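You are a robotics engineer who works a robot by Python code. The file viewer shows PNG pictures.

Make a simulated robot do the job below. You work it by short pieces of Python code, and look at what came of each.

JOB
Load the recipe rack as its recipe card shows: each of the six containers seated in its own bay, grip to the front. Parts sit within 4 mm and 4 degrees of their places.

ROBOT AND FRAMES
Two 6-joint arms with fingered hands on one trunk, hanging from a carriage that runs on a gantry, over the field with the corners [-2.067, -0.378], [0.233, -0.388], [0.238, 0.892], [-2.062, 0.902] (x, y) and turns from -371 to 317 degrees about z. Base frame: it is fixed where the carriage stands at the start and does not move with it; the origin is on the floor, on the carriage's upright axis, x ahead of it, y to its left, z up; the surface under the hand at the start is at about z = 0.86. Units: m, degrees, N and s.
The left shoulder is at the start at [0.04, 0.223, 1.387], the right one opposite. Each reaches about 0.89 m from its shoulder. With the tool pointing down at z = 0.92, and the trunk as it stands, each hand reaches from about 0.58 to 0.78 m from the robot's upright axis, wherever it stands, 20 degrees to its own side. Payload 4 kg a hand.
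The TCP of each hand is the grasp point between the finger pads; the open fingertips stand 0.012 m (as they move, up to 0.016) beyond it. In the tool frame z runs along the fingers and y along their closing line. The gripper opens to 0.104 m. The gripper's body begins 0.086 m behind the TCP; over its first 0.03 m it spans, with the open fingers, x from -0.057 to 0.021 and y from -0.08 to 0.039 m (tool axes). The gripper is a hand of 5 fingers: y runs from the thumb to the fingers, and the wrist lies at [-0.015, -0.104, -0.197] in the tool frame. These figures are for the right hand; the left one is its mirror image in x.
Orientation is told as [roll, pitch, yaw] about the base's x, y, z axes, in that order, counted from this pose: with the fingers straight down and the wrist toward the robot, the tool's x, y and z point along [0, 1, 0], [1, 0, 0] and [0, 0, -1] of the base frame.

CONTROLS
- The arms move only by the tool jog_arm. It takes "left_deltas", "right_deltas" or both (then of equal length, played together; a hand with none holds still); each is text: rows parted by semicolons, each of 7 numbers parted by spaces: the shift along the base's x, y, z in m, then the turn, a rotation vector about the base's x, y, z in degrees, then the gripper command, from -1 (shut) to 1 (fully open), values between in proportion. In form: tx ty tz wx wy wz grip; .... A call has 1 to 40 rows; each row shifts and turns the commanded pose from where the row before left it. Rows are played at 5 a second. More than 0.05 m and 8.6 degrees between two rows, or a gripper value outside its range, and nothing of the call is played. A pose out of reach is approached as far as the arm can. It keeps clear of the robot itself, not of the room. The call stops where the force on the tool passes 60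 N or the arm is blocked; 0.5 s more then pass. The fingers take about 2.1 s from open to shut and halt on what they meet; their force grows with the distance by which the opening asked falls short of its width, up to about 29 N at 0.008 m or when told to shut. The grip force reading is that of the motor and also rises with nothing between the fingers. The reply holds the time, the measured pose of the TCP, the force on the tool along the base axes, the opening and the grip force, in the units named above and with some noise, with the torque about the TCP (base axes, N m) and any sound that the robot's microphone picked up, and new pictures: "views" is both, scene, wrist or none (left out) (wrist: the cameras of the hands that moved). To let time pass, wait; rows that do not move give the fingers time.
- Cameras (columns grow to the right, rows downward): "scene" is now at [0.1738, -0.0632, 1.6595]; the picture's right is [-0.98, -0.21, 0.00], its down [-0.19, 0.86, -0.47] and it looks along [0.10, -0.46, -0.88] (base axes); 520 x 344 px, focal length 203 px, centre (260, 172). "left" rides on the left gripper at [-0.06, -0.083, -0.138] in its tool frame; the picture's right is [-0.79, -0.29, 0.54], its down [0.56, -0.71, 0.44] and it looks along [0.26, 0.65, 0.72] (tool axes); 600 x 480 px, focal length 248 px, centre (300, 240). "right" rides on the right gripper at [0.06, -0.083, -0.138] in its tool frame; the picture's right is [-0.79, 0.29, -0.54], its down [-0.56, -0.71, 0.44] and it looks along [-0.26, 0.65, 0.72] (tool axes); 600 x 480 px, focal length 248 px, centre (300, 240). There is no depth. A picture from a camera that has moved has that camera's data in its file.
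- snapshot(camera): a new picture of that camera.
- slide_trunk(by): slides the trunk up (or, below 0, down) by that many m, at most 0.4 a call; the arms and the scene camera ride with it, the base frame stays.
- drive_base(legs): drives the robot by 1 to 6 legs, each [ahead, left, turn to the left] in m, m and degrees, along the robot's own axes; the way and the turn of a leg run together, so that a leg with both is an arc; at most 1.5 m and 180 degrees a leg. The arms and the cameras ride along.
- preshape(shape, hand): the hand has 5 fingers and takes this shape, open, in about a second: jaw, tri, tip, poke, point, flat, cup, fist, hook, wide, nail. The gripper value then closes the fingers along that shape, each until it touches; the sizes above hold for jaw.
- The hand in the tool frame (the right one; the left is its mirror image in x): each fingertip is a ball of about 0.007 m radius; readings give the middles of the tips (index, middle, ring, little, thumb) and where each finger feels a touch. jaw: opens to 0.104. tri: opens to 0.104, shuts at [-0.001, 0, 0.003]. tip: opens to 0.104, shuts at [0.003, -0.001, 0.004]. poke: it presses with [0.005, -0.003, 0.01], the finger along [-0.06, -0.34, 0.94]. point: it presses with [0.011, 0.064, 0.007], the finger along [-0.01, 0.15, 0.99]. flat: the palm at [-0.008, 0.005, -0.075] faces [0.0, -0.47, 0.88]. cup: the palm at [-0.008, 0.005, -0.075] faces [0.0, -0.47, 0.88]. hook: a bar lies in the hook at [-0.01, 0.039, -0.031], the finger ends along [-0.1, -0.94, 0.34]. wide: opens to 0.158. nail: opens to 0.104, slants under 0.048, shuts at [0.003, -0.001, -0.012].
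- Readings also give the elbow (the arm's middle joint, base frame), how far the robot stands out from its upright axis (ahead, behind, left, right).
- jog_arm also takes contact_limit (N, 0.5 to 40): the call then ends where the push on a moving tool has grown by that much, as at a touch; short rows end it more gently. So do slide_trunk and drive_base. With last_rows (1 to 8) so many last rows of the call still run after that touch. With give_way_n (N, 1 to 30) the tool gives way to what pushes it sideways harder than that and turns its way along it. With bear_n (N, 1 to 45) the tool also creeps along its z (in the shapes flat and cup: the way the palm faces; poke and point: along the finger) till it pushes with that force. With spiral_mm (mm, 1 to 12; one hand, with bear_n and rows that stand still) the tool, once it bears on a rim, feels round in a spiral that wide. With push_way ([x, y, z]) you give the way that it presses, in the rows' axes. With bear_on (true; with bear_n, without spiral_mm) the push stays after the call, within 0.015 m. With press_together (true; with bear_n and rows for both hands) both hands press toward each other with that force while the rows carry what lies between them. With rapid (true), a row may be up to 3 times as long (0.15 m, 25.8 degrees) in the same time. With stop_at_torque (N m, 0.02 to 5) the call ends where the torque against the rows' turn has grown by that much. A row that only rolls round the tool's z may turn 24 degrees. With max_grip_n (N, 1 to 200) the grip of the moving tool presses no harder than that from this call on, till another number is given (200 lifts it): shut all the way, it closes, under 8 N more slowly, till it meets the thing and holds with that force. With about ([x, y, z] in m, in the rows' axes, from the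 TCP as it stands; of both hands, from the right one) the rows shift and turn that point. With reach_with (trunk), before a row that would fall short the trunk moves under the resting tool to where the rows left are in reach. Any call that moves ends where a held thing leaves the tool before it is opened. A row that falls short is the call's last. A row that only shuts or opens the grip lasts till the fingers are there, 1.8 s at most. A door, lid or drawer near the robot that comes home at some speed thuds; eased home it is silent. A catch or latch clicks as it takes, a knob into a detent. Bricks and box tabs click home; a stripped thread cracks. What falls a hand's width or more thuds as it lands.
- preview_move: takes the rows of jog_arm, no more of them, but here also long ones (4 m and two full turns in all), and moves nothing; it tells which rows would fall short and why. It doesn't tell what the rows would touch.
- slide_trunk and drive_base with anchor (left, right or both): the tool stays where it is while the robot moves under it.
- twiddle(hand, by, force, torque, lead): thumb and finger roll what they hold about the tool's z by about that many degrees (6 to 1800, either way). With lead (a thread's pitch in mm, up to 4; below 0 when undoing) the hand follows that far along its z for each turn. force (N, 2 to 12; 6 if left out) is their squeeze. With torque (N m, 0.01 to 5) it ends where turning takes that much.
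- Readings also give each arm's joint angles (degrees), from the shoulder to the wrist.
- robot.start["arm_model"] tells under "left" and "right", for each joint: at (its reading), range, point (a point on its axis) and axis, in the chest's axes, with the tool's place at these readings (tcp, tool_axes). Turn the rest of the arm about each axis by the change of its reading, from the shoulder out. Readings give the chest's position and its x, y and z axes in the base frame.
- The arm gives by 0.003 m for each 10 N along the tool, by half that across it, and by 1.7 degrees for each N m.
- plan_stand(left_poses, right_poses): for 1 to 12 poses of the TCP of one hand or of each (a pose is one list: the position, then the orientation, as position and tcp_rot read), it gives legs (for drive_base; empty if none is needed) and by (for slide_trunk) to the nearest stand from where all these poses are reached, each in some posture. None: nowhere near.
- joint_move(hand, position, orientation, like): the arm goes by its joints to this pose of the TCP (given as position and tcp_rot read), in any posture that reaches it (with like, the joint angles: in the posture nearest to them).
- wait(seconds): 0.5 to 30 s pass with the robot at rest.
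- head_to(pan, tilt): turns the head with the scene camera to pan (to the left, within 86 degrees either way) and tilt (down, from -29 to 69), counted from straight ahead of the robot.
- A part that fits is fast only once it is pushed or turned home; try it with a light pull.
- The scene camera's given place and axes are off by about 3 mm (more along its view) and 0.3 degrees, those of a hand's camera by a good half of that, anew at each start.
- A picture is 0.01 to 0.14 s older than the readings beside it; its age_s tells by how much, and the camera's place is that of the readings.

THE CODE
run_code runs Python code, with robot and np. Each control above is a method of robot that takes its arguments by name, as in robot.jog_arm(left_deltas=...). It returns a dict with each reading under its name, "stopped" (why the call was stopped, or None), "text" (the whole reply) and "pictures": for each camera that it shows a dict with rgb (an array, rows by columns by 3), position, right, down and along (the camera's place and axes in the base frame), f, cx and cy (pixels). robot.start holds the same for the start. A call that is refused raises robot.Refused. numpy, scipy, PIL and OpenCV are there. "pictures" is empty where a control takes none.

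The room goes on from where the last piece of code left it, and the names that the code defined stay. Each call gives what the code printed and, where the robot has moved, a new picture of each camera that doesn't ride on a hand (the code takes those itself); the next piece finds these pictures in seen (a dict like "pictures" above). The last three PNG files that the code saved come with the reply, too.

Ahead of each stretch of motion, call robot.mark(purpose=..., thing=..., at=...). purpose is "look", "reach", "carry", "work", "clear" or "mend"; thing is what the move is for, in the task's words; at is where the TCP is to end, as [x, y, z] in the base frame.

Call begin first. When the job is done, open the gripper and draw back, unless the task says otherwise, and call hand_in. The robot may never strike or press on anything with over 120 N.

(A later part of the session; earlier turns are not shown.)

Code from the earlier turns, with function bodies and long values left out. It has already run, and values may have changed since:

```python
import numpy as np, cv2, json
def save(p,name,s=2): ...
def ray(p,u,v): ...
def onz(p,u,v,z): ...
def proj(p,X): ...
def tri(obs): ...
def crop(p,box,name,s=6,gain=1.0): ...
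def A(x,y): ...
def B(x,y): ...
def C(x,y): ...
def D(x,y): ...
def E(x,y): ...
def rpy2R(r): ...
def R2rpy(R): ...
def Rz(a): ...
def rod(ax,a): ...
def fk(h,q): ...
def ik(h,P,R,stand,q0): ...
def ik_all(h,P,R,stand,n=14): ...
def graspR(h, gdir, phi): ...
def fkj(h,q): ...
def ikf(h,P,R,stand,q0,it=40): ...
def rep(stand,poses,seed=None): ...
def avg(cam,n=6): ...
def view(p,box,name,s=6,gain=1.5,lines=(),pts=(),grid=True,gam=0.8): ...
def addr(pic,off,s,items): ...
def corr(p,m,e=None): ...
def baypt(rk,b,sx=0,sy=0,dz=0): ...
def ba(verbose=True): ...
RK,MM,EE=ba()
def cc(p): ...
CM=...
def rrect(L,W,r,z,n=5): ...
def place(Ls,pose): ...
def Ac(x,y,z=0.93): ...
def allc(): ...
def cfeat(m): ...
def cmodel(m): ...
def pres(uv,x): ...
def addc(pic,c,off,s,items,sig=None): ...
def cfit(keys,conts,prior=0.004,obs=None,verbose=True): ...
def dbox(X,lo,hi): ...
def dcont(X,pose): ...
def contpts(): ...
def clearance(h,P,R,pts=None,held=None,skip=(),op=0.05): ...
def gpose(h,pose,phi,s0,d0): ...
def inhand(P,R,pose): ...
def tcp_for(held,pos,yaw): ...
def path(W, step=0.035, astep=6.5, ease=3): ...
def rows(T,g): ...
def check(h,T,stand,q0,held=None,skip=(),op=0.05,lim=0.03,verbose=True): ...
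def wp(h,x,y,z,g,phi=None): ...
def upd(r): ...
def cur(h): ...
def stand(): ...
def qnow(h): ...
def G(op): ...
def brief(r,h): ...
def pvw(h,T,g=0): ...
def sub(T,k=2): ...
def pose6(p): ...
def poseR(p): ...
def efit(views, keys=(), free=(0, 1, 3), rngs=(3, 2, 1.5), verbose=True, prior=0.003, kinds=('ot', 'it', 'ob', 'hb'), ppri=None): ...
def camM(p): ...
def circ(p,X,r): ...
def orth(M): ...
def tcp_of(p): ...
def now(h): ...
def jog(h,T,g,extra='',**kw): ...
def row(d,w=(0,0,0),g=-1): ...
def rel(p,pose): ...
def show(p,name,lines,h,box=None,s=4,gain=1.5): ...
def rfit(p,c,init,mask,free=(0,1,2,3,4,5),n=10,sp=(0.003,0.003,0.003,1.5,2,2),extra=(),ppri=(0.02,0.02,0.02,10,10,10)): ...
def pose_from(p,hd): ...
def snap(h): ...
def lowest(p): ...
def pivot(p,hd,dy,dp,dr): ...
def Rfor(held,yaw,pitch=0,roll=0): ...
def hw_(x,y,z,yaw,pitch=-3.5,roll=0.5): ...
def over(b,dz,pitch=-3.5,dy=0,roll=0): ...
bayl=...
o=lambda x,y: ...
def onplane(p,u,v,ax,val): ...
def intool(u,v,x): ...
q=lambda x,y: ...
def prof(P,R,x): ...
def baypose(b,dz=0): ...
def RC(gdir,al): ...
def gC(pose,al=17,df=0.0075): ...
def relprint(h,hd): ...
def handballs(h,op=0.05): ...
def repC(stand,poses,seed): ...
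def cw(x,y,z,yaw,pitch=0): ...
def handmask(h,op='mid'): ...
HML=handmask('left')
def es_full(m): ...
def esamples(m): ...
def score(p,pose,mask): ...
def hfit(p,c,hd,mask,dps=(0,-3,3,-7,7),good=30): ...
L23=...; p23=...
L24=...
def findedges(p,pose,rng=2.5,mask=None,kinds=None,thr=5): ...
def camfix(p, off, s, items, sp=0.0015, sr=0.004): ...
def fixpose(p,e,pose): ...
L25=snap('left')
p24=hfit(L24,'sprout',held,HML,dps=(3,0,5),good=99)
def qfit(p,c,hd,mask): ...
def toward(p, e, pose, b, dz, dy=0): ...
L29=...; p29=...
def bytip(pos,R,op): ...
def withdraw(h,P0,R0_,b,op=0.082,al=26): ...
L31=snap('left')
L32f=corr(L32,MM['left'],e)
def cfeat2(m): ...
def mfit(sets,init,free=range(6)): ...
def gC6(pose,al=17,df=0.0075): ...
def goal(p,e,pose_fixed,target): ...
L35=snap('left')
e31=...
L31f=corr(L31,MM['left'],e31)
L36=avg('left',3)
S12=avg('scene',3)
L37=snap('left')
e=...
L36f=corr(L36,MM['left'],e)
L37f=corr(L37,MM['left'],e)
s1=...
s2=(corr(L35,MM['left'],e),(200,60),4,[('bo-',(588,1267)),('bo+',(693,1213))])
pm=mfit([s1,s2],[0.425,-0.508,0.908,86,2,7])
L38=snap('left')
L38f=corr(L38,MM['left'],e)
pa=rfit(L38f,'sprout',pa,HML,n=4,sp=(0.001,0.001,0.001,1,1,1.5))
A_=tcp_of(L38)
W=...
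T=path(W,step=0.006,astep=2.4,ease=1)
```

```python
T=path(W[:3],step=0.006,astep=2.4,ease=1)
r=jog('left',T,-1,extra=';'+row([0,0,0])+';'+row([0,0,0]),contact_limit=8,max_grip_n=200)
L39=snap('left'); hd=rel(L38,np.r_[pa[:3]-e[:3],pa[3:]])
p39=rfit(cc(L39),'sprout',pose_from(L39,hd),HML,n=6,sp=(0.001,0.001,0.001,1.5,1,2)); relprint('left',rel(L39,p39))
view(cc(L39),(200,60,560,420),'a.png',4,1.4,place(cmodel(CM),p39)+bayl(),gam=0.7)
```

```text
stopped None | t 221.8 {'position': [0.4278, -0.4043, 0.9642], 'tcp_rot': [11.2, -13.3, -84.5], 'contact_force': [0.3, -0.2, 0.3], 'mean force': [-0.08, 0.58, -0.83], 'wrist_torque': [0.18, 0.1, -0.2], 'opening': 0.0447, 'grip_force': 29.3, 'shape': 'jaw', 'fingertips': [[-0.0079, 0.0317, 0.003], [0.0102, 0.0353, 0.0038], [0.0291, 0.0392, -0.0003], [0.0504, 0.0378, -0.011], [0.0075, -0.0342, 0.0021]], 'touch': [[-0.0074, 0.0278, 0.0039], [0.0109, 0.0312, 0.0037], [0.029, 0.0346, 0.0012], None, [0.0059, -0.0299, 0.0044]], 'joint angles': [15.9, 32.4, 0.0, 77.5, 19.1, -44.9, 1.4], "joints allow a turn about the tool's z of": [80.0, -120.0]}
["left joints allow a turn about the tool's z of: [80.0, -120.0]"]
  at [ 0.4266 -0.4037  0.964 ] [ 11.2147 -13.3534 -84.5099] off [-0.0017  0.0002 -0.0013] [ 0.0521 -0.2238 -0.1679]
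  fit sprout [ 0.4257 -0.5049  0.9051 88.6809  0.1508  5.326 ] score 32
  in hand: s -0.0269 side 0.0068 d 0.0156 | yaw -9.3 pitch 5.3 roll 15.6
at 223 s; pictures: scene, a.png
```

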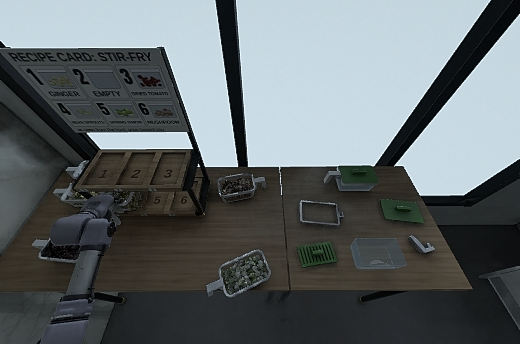

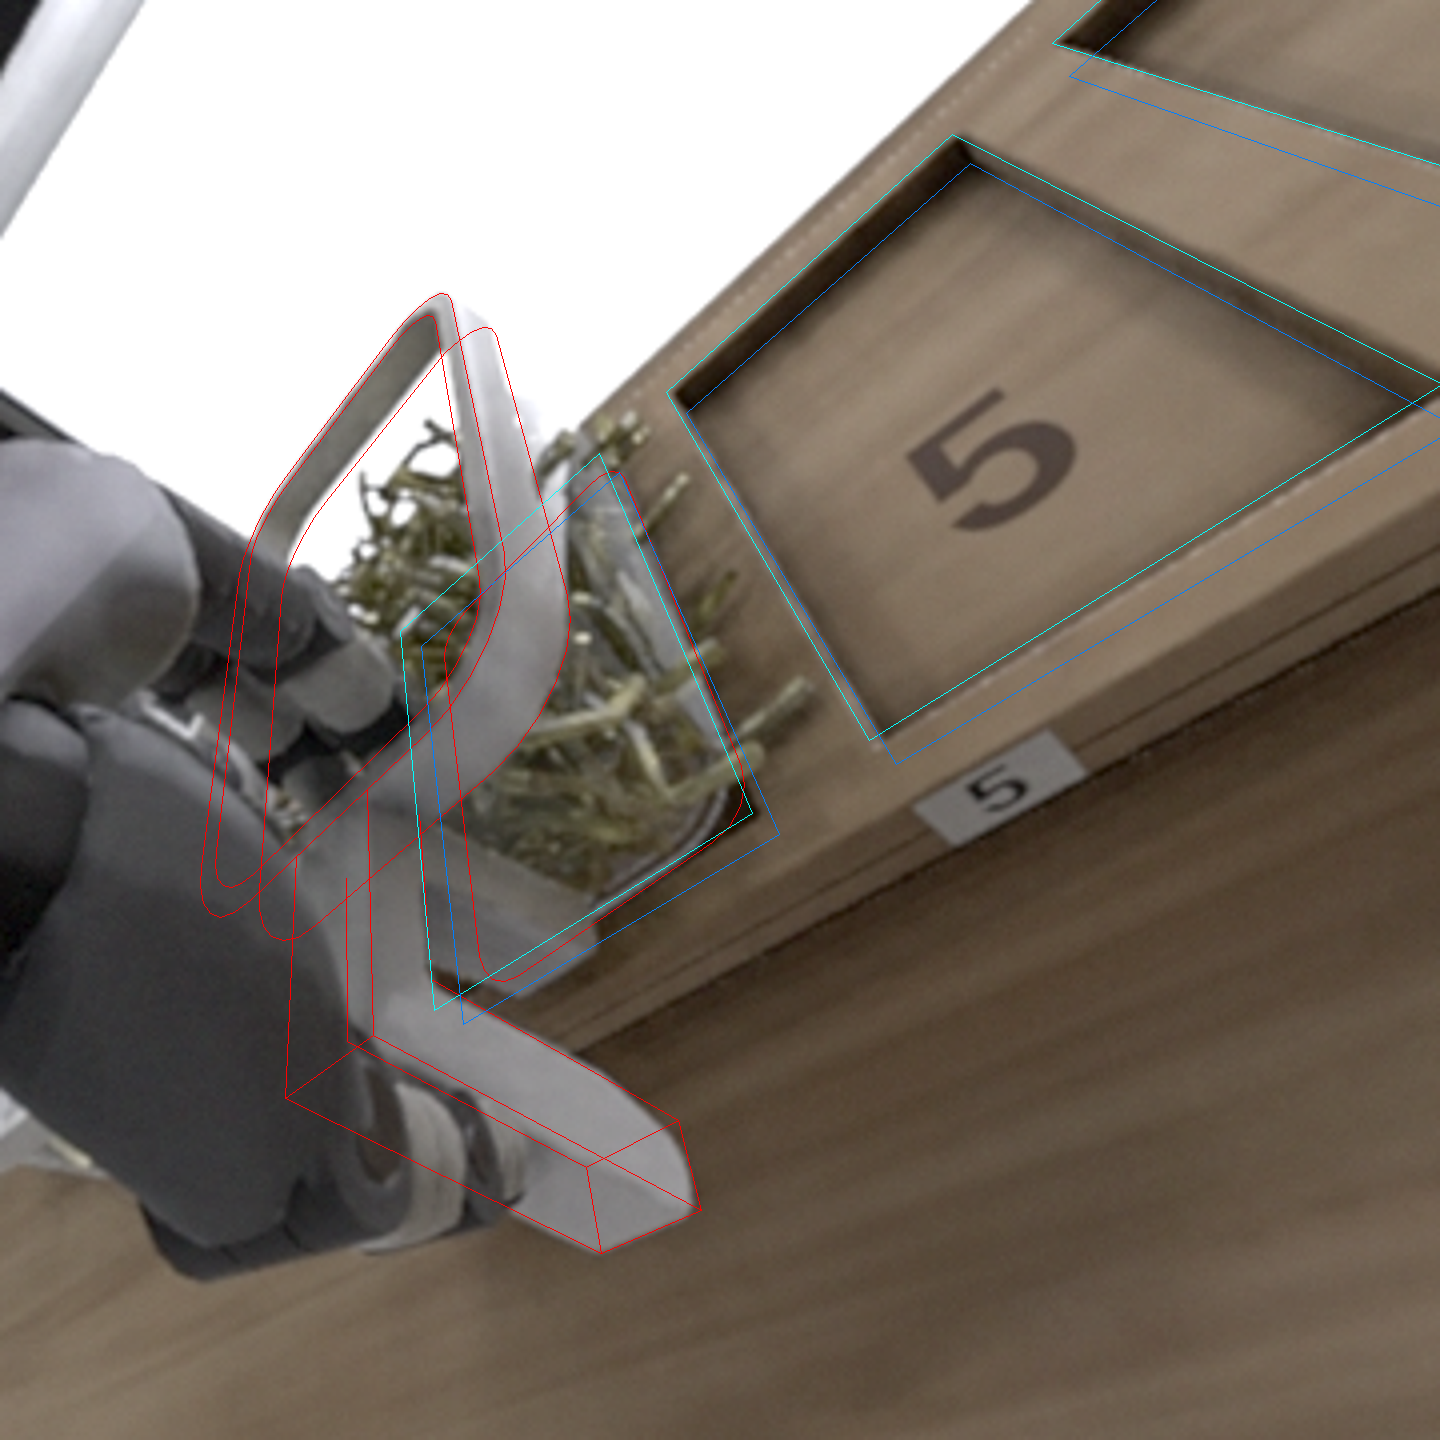

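```python
e=camfix(L39,(200,60),4,[(5,'bl',672,393),(5,'br',955,134),(5,'fl',877,747),(6,'bl',1055,42),(4,'fr',760,817)])
pf=fixpose(L39,e,p39); print(pf)
g1=goal(L39,e,pf,[0.436,-0.5062,0.9060,90.8,0,4.6]); g2=goal(L39,e,pf,[0.4345,-0.5062,0.9002,91,-0.3,0]); g2=(g2[0],goal(L39,e,pf,[0.4345,-0.5062,0.9005,91,-0.5,2.0])[1])
T=path([tcp_of(L39),g1],step=0.005,astep=2,ease=1); T+= [g1]+path([g1,g2],step=0.004,astep=2,ease=1)[1:]
check('left',T,stand(),qnow('left'),skip=('sprout',),op=0.058,lim=0.02)
r=jog('left',T,-1,extra=';'+row([0,0,0])+';'+row([0,0,0]),contact_limit=12)
L40=snap('left')
p40=rfit(cc(L40),'sprout',pose_from(L40,rel(L39,p39)),HML,n=6,sp=(0.001,0.001,0.001,1.5,1,2)); relprint('left',rel(L40,p40))
view(cc(L40),(200,60,560,420),'a.png',4,1.4,place(cmodel(CM),p40)+bayl(),gam=0.7)
```

```text
camfix [ 0.0001 -0.0013  0.0008] [ 0.0848 -0.2464 -0.0693] rms px 0.38
[ 0.4262 -0.5061  0.906  88.6112  0.0602  5.0817]
n 8 margin 53 err 0.0001 qmin [ 16.  30.   0.  77.  11. -45.   2.] qmax [ 16.  32.   0.  78.  19. -45.   5.] maxstep 2.0 
    {('hand', 'upboard'): (0.013, 4), ('hand', 'postL'): (0.015, 4)}
stopped None | t 229.9 {'position': [0.4291, -0.404, 0.9585], 'tcp_rot': [14.5, -13.5, -82.8], 'contact_force': [0.7, 0.7, 2.9], 'mean force': [1.03, 0.41, 1.86], 'wrist_torque': [-0.02, -0.05, -0.14], 'opening': 0.0441, 'grip_force': 29.4, 'shape': 'jaw', 'fingertips': [[-0.0079, 0.0311, 0.0044], [0.0102, 0.0353, 0.0038], [0.0292, 0.0378, -0.0008], [0.0504, 0.0378, -0.011], [0.0075, -0.0342, 0.0021]], 'touch': [[-0.0072, 0.0266, 0.0042], [0.0109, 0.0304, 0.0045], [0.0289, 0.034, 0.0021], None, [0.0051, -0.0293, 0.0029]], 'joint angles': [16.1, 29.9, 0.0, 76.3, 10.8, -44.3, 4.7], "joints allow a turn about the tool's z of": [80.0, -120.0]}
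["left joints allow a turn about the tool's z of: [80.0, -120.0]"]
  at [ 0.4294 -0.4042  0.9596] [ 14.6233 -13.5451 -82.9134] off [0.0038 0.     0.0013] [-0.3747 -0.2298 -0.0166]
  fit sprout [ 0.4337 -0.5065  0.9025 90.3013  1.2888  3.0399] score 33
  in hand: s -0.0271 side 0.0070 d 0.0153 | yaw -9.7 pitch 6.7 roll 16.5
at 231 s; pictures: scene, a.png
```

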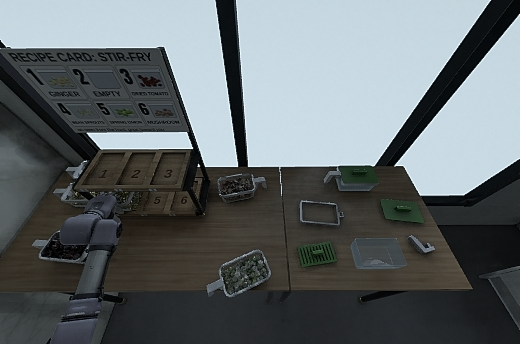

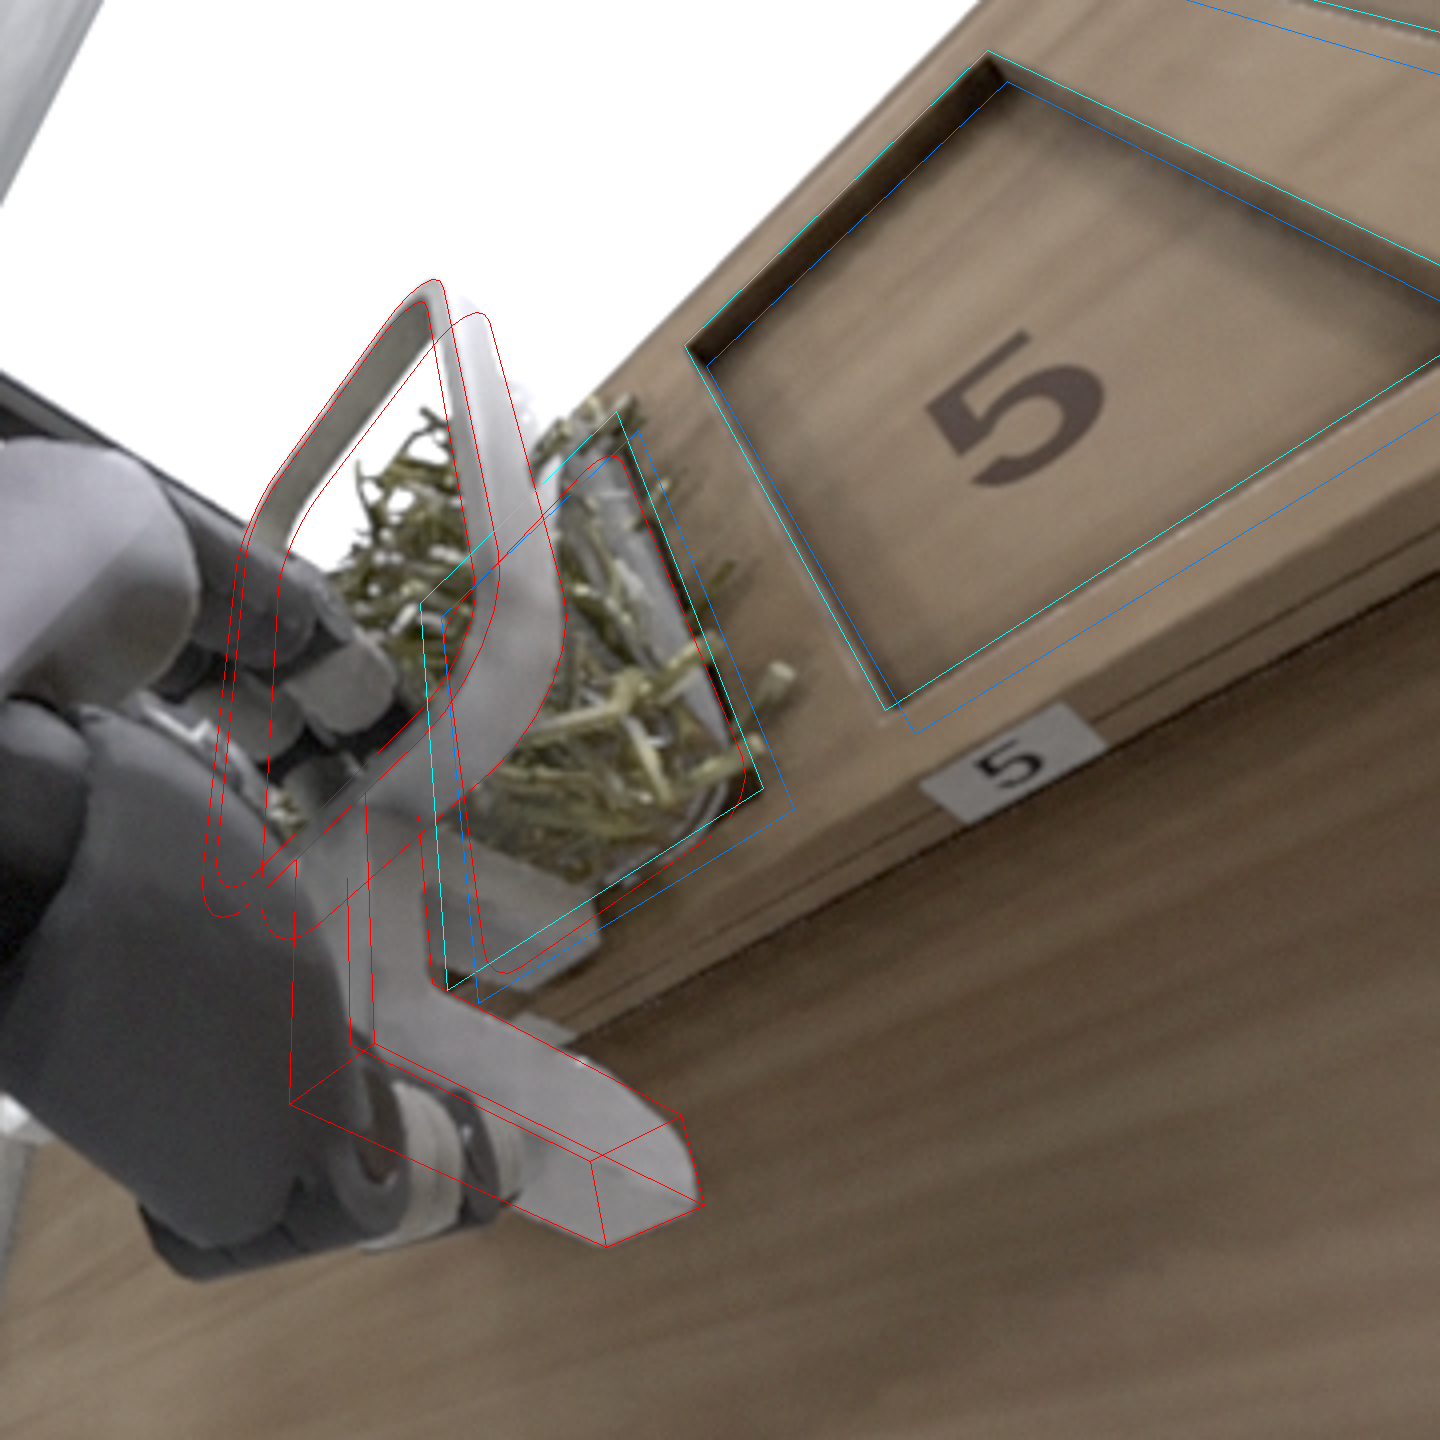

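```python
L41=avg('left',3); S13=avg('scene',3)
e=camfix(L40,(200,60),4,[(5,'bl',686,343),(5,'br',989,49),(5,'fl',890,710),(4,'fr',767,792)])
L41f=corr(L41,MM['left'],e)
pa=rfit(L41f,'sprout',fixpose(L40,e,p40),HML,n=2,sp=(0.001,0.001,0.001,1,1,1))
pb=rfit(L41f,'sprout',np.r_[0.4365,-0.5065,0.9026,90.5,0,0],HML,free=(0,1,2,3),n=4,sp=(0.001,0.001,0.001,1,1,1))
view(L41f,(250,115,410,385),'a.png',5,1.3,place(cmodel(CM),pa)+bayl(),gam=0.7)
view(L41f,(250,115,410,385),'b.png',5,1.3,place(cmodel(CM),pb)+bayl(),gam=0.7)
view(L41f,(250,115,410,385),'c.png',5,1.3,gam=0.7)
```

```text
camfix [ 0.0006 -0.0009  0.    ] [ 0.057  -0.0493 -0.0504] rms px 0.29
  fit sprout [ 0.4328 -0.5078  0.9033 90.4569  1.7845  2.9827] score 31
  fit sprout [ 0.4355 -0.5045  0.9063 92.2203  0.      0.    ] score 20
at 238 s; pictures: a.png, b.png, c.png
```

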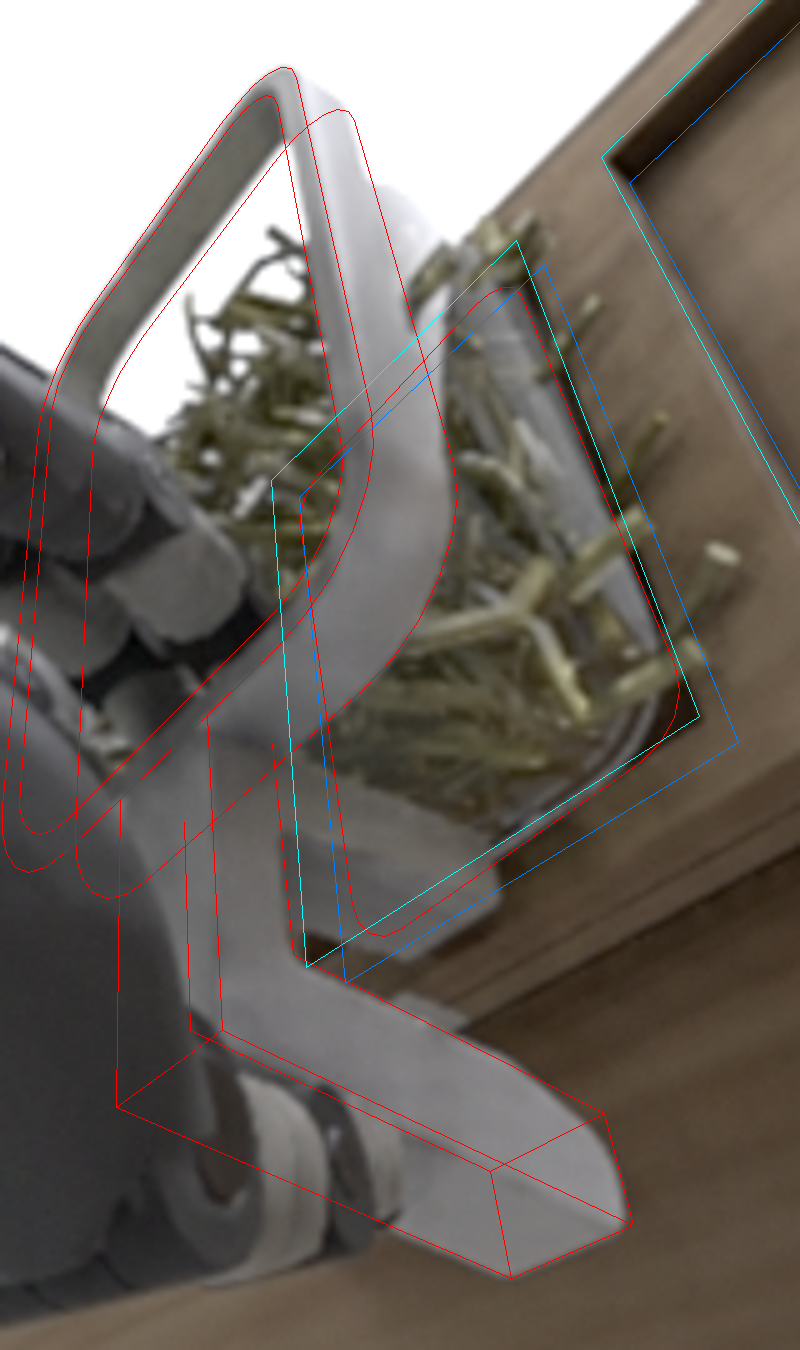

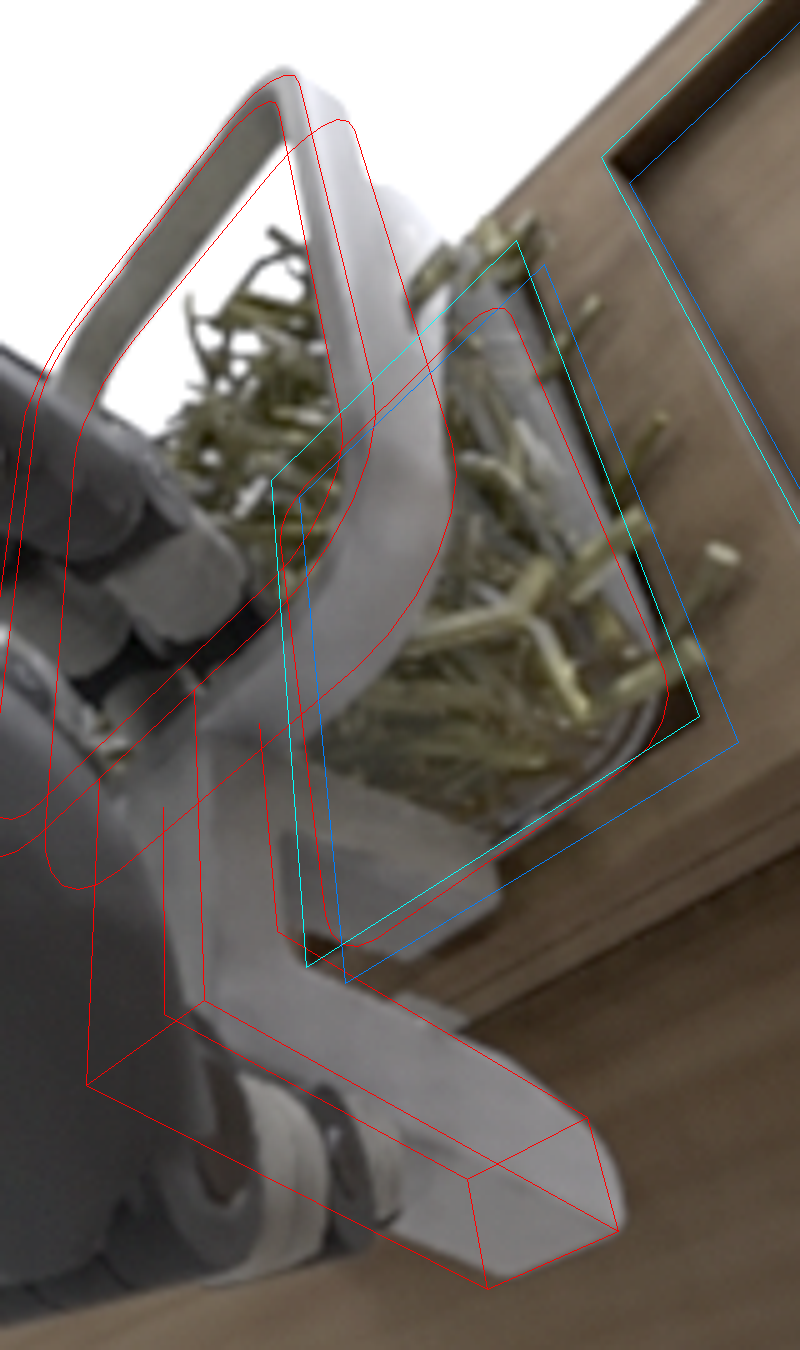

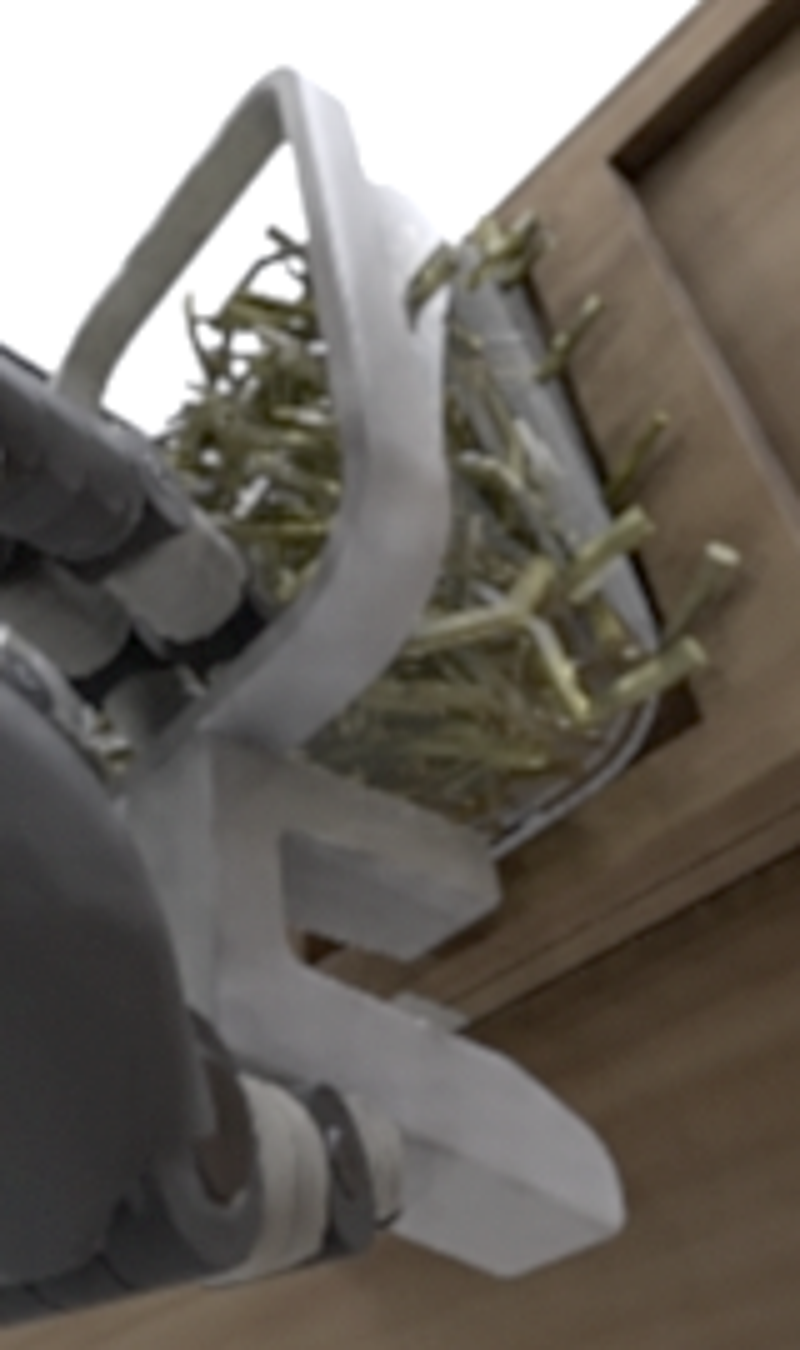

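```python
g2=goal(L41,e,pa,[0.4335,-0.5072,0.8975,90.6,-1.5,-1.0])
T=path([tcp_of(L41),g2],step=0.003,astep=1.5,ease=1); print(g2[0]-T[0][0],R2rpy(g2[1]))
check('left',T,stand(),qnow('left'),skip=('sprout',),op=0.058,lim=0.02)
r=jog('left',T,-1,extra=';'+row([0,0,0])+';'+row([0,0,0])+';'+row([0,0,0]),contact_limit=12)
L42=snap('left')
p42=rfit(cc(L42),'sprout',[0.433,-0.507,0.901,90.5,0,0.5],HML,n=6,sp=(0.001,0.001,0.001,1,1,1.5)); relprint('left',rel(L42,p42))
view(cc(L42),(200,60,560,420),'a.png',4,1.4,place(cmodel(CM),p42)+bayl(),gam=0.7)
```

```text
[-0.0036 -0.0028 -0.0004] [ 19.1442 -10.4734 -83.5287]
n 5 margin 50 err 0.0001 qmin [ 16.  27.   0.  75.   5. -48.   3.] qmax [ 18.  30.   0.  77.  10. -45.   5.] maxstep 1.0 
    {('hand', 'upboard'): (0.014, 5)}
stopped None | t 244.5 {'position': [0.4272, -0.4063, 0.9589], 'tcp_rot': [18.8, -10.9, -83.3], 'contact_force': [3.5, 1.0, 3.2], 'mean force': [3.64, 0.61, 3.25], 'wrist_torque': [-0.05, 0.03, 0.0], 'opening': 0.0434, 'grip_force': 29.2, 'shape': 'jaw', 'fingertips': [[-0.0079, 0.0311, 0.0044], [0.01, 0.0338, 0.004], [0.0297, 0.0374, 0.0001], [0.0504, 0.0378, -0.011], [0.0068, -0.0334, 0.0016]], 'touch': [[-0.0085, 0.0273, 0.0042], [0.0112, 0.03, 0.0045], [0.0294, 0.0321, 0.0024], None, [0.0048, -0.0288, 0.0037]], 'joint angles': [18.2, 27.5, 0.0, 75.1, 5.4, -47.5, 3.1], "joints allow a turn about the tool's z of": [80.0, -110.0]}
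["left joints allow a turn about the tool's z of: [80.0, -110.0]"]
  at [ 0.4265 -0.4071  0.9601] [ 18.8504 -10.8706 -83.4572] off [ 0.0025 -0.0001  0.0009] [-0.4274  0.2419  0.017 ]
  fit sprout [ 0.4314 -0.5092  0.9028 90.6186  1.4373  2.8855] score 31
  in hand: s -0.0272 side 0.0068 d 0.0147 | yaw -8.8 pitch 9.9 roll 20.3
at 246 s; pictures: scene, a.png
```

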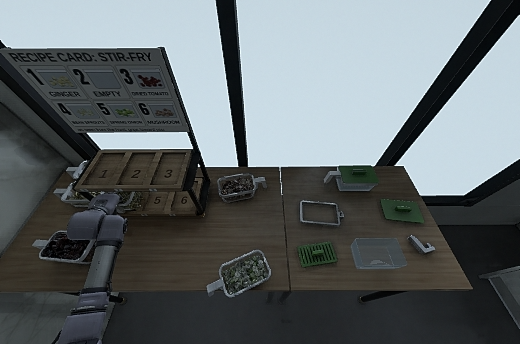

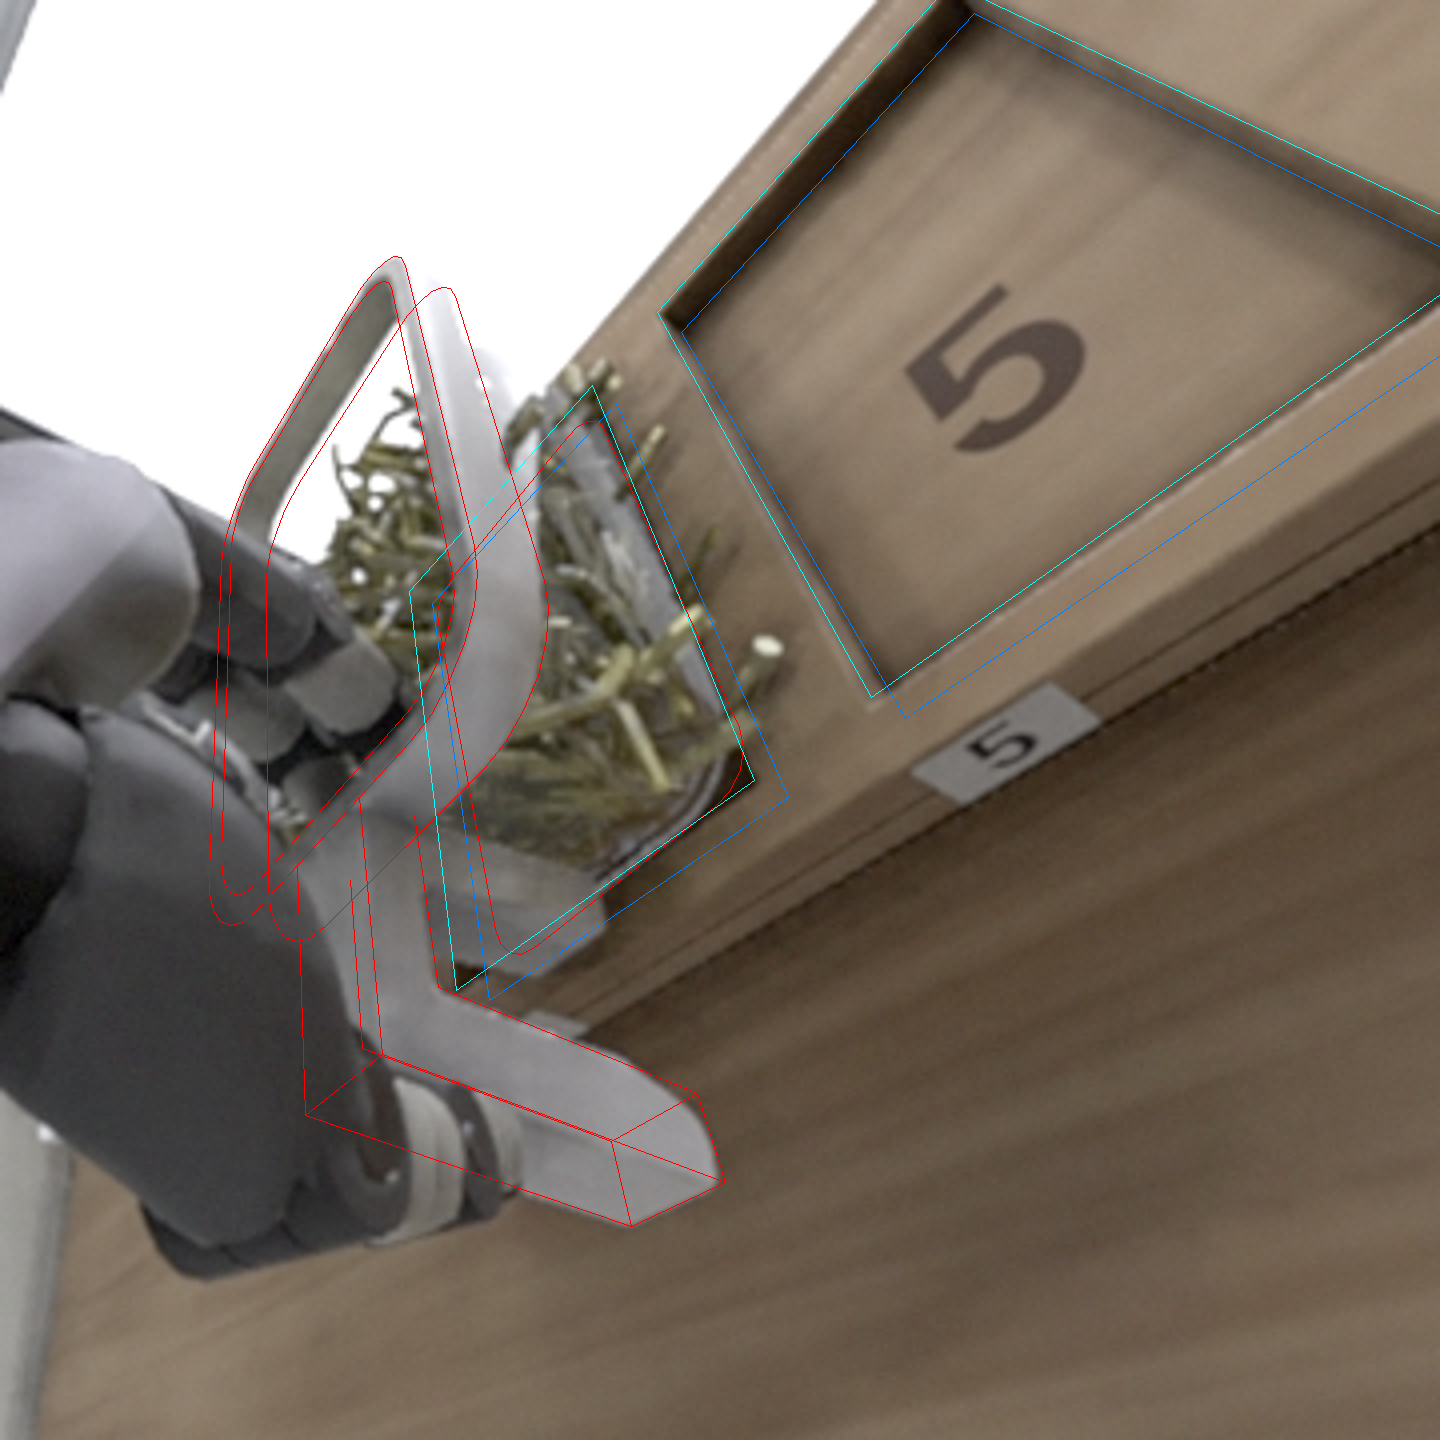

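```python
def nowin(p,base):
    w=(p['rgb'].min(2)>200).astype(np.uint8); return np.maximum(base,cv2.dilate(w,np.ones((9,9),np.uint8)))
for Lx,px,nm in [(L42,p42,'L42'),(L41,pa,'L41'),(L29,p29,'L29'),(L23,p23,'L23 (table)'),(L24,p24,'L24')]:
    print(nm); rfit(cc(Lx),'sprout',px,nowin(Lx,HML),n=3,sp=(0.001,0.001,0.001,1,1,1.5))
L43=avg('left',3); S14=avg('scene',4)
pflat=np.r_[0.4345,-0.5075,0.9008,90.6,0,0]
view(cc(S14),(85,180,160,240),'a.png',14,1.6,place(cmodel(CM),p42))
view(cc(S14),(85,180,160,240),'b.png',14,1.6,place(cmodel(CM),pflat))
view(cc(L43),(290,125,420,310),'c.png',8,1.5,gam=0.7)
```

```text
L42
  fit sprout [ 0.4334 -0.5093  0.8999 91.1685  0.4723  3.2162] score 19
L41
  fit sprout [ 0.4286 -0.5068  0.8957 88.9675 -1.1026  6.4763] score 18
L29
  fit sprout [ 0.4323 -0.5055  0.8972 90.7457 -1.3216  3.1389] score 22
L23 (table)
  fit sprout [ 0.2535 -0.3306  0.883  20.1821  0.8415  0.5288] score 31
L24
  fit sprout [ 0.4224 -0.4859  0.9301 87.5888  4.0072  3.9284] score 21
at 254 s; pictures: a.png, b.png, c.png
```

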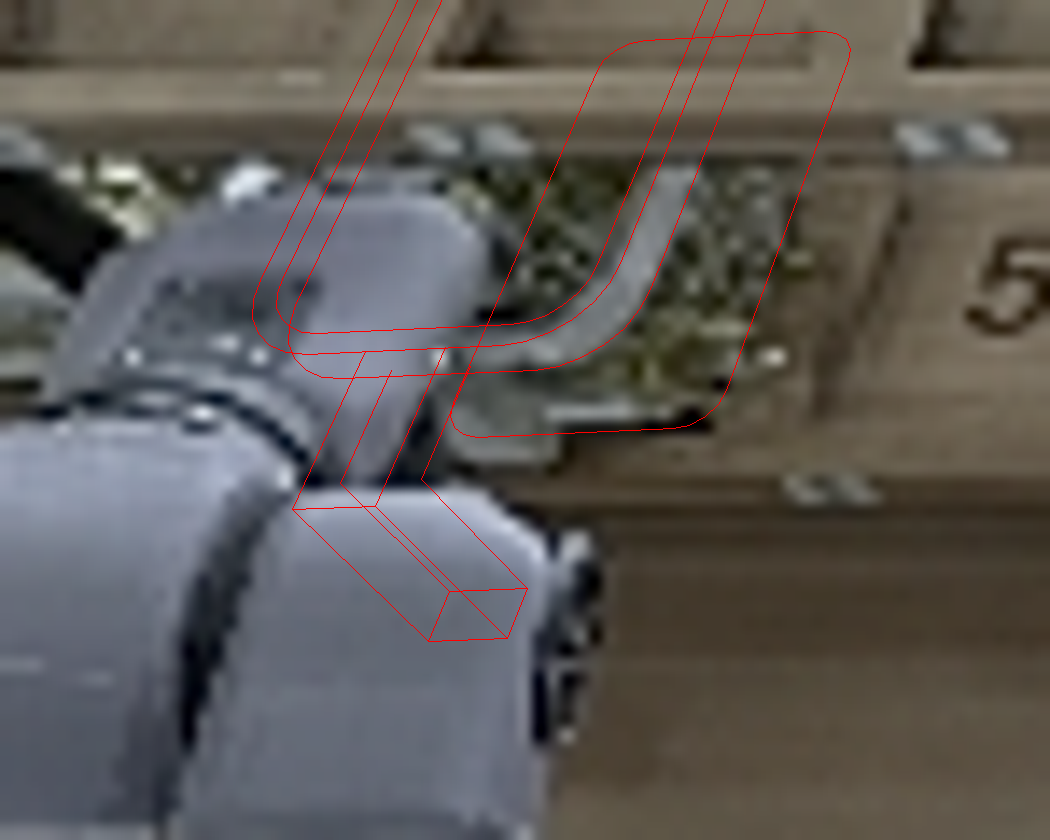

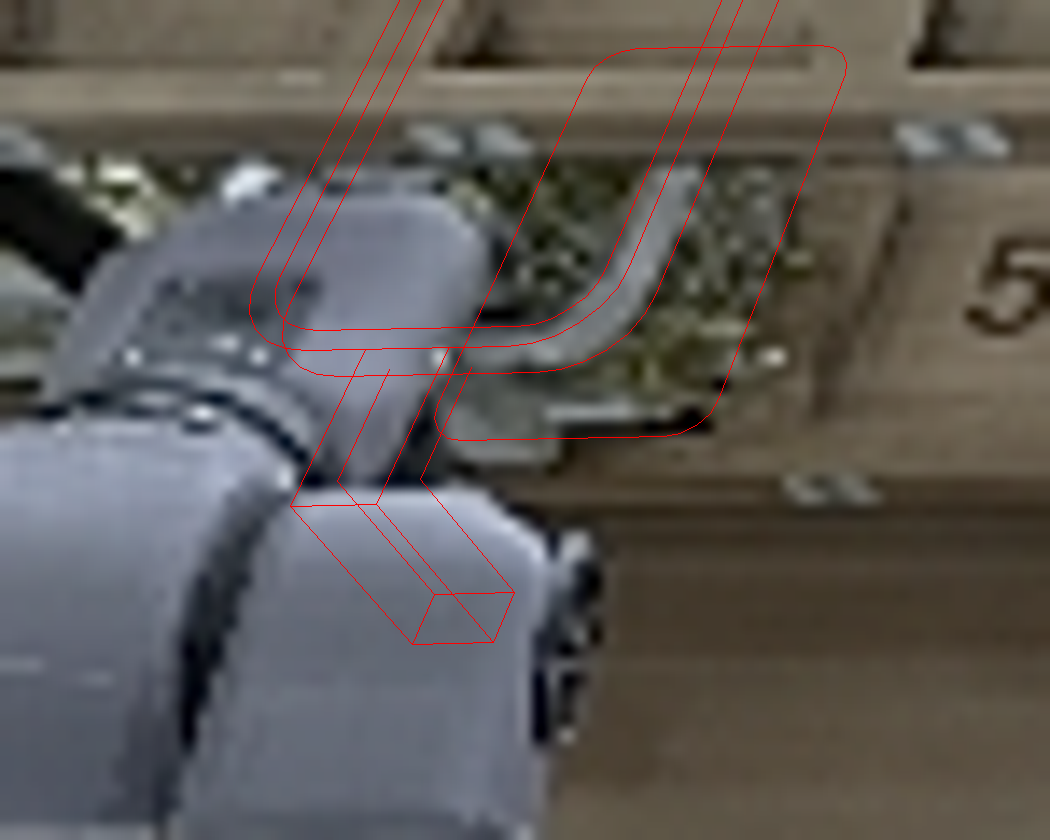

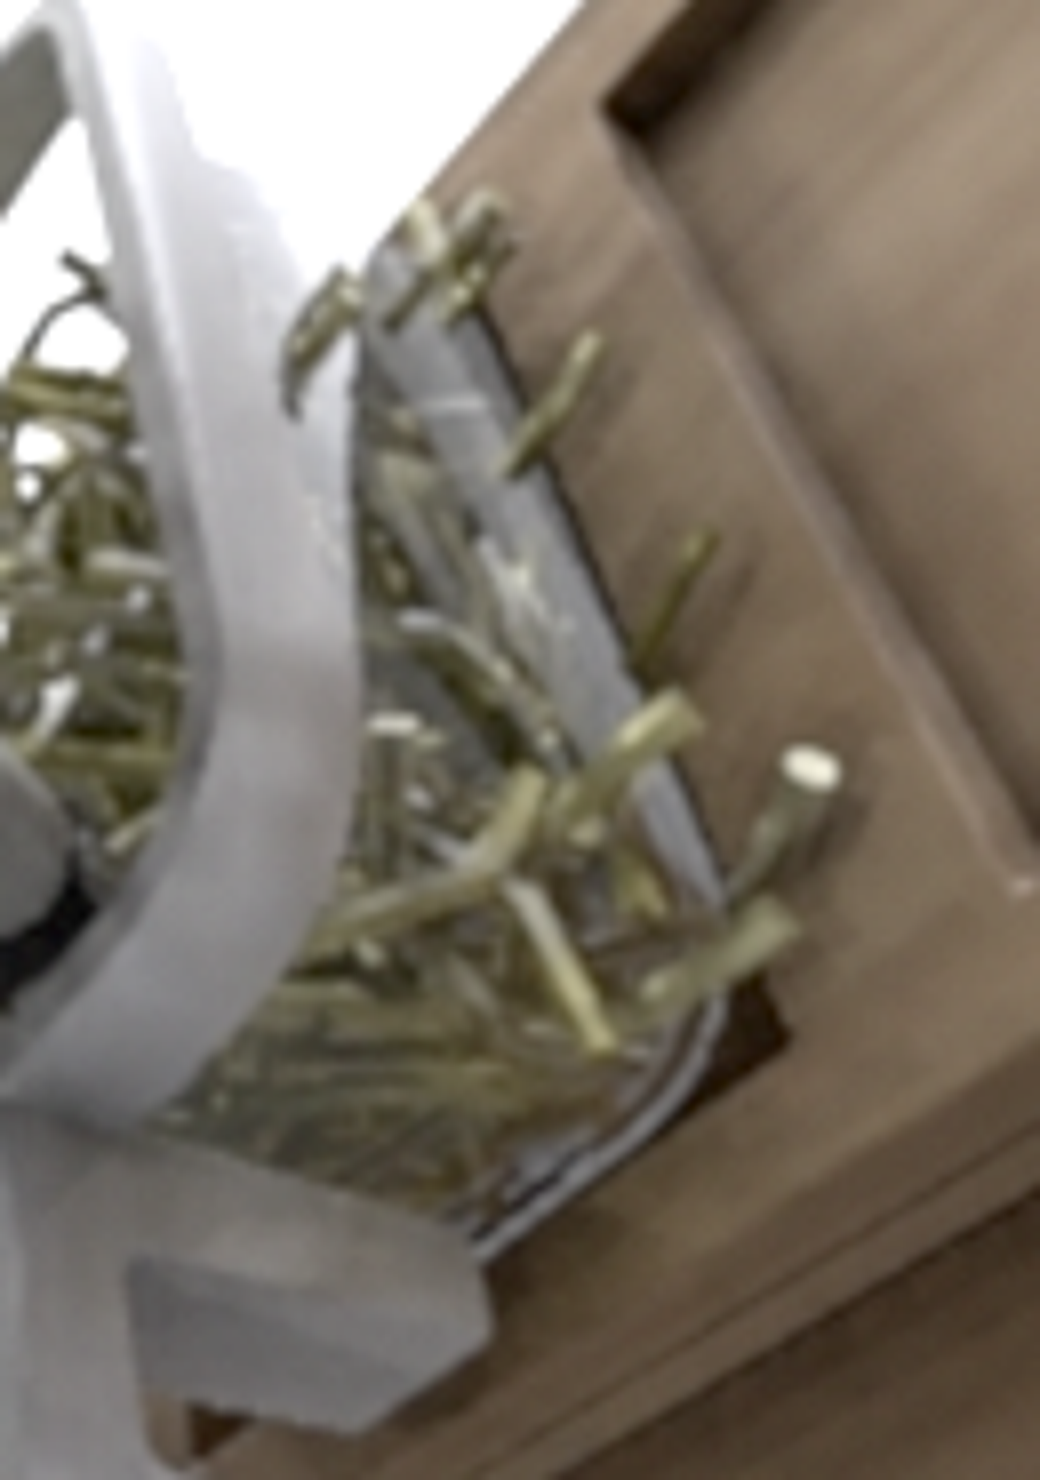

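```python
robot.mark(purpose="clear",thing="bean sprouts container",at=[0.434,-0.33,1.005])
r=upd(robot.jog_arm(left_deltas=row([0.002,0.0008,0.0003])+';'+row([0,0,0],g=G(0.066))+';'+row([0,0,0],g=G(0.078))+';'+row([0,0,0],g=G(0.078)))); brief(r,'left')
L44=snap('left')
p44=rfit(cc(L44),'sprout',p42,HML,n=6,sp=(0.001,0.001,0.001,1.5,1,1.5))
view(cc(L44),(200,60,560,420),'a.png',4,1.4,place(cmodel(CM),p44)+bayl(),gam=0.7)
```

```text
stopped None | t 256.2 {'position': [0.4278, -0.4055, 0.9578], 'tcp_rot': [18.7, -10.9, -83.3], 'contact_force': [0.4, 0.6, -1.1], 'mean force': [0.12, -0.1, -0.1], 'wrist_torque': [-0.01, 0.05, -0.01], 'opening': 0.0785, 'grip_force': 0.1, 'shape': 'jaw', 'fingertips': [[-0.0102, 0.0462, 0.0041], [0.0101, 0.0463, 0.0036], [0.0299, 0.0458, 0.0001], [0.0521, 0.0434, -0.0128], [0.0003, -0.0474, 0.0029]], 'joint angles': [18.1, 27.7, 0.0, 74.8, 5.6, -47.2, 3.1], "joints allow a turn about the tool's z of": [80.0, -110.0]}
["left joints allow a turn about the tool's z of: [80.0, -110.0]"]
  fit sprout [ 0.4277 -0.5076  0.9021 87.0052  1.2812  4.4101] score 29
at 257 s; pictures: scene, a.png
```

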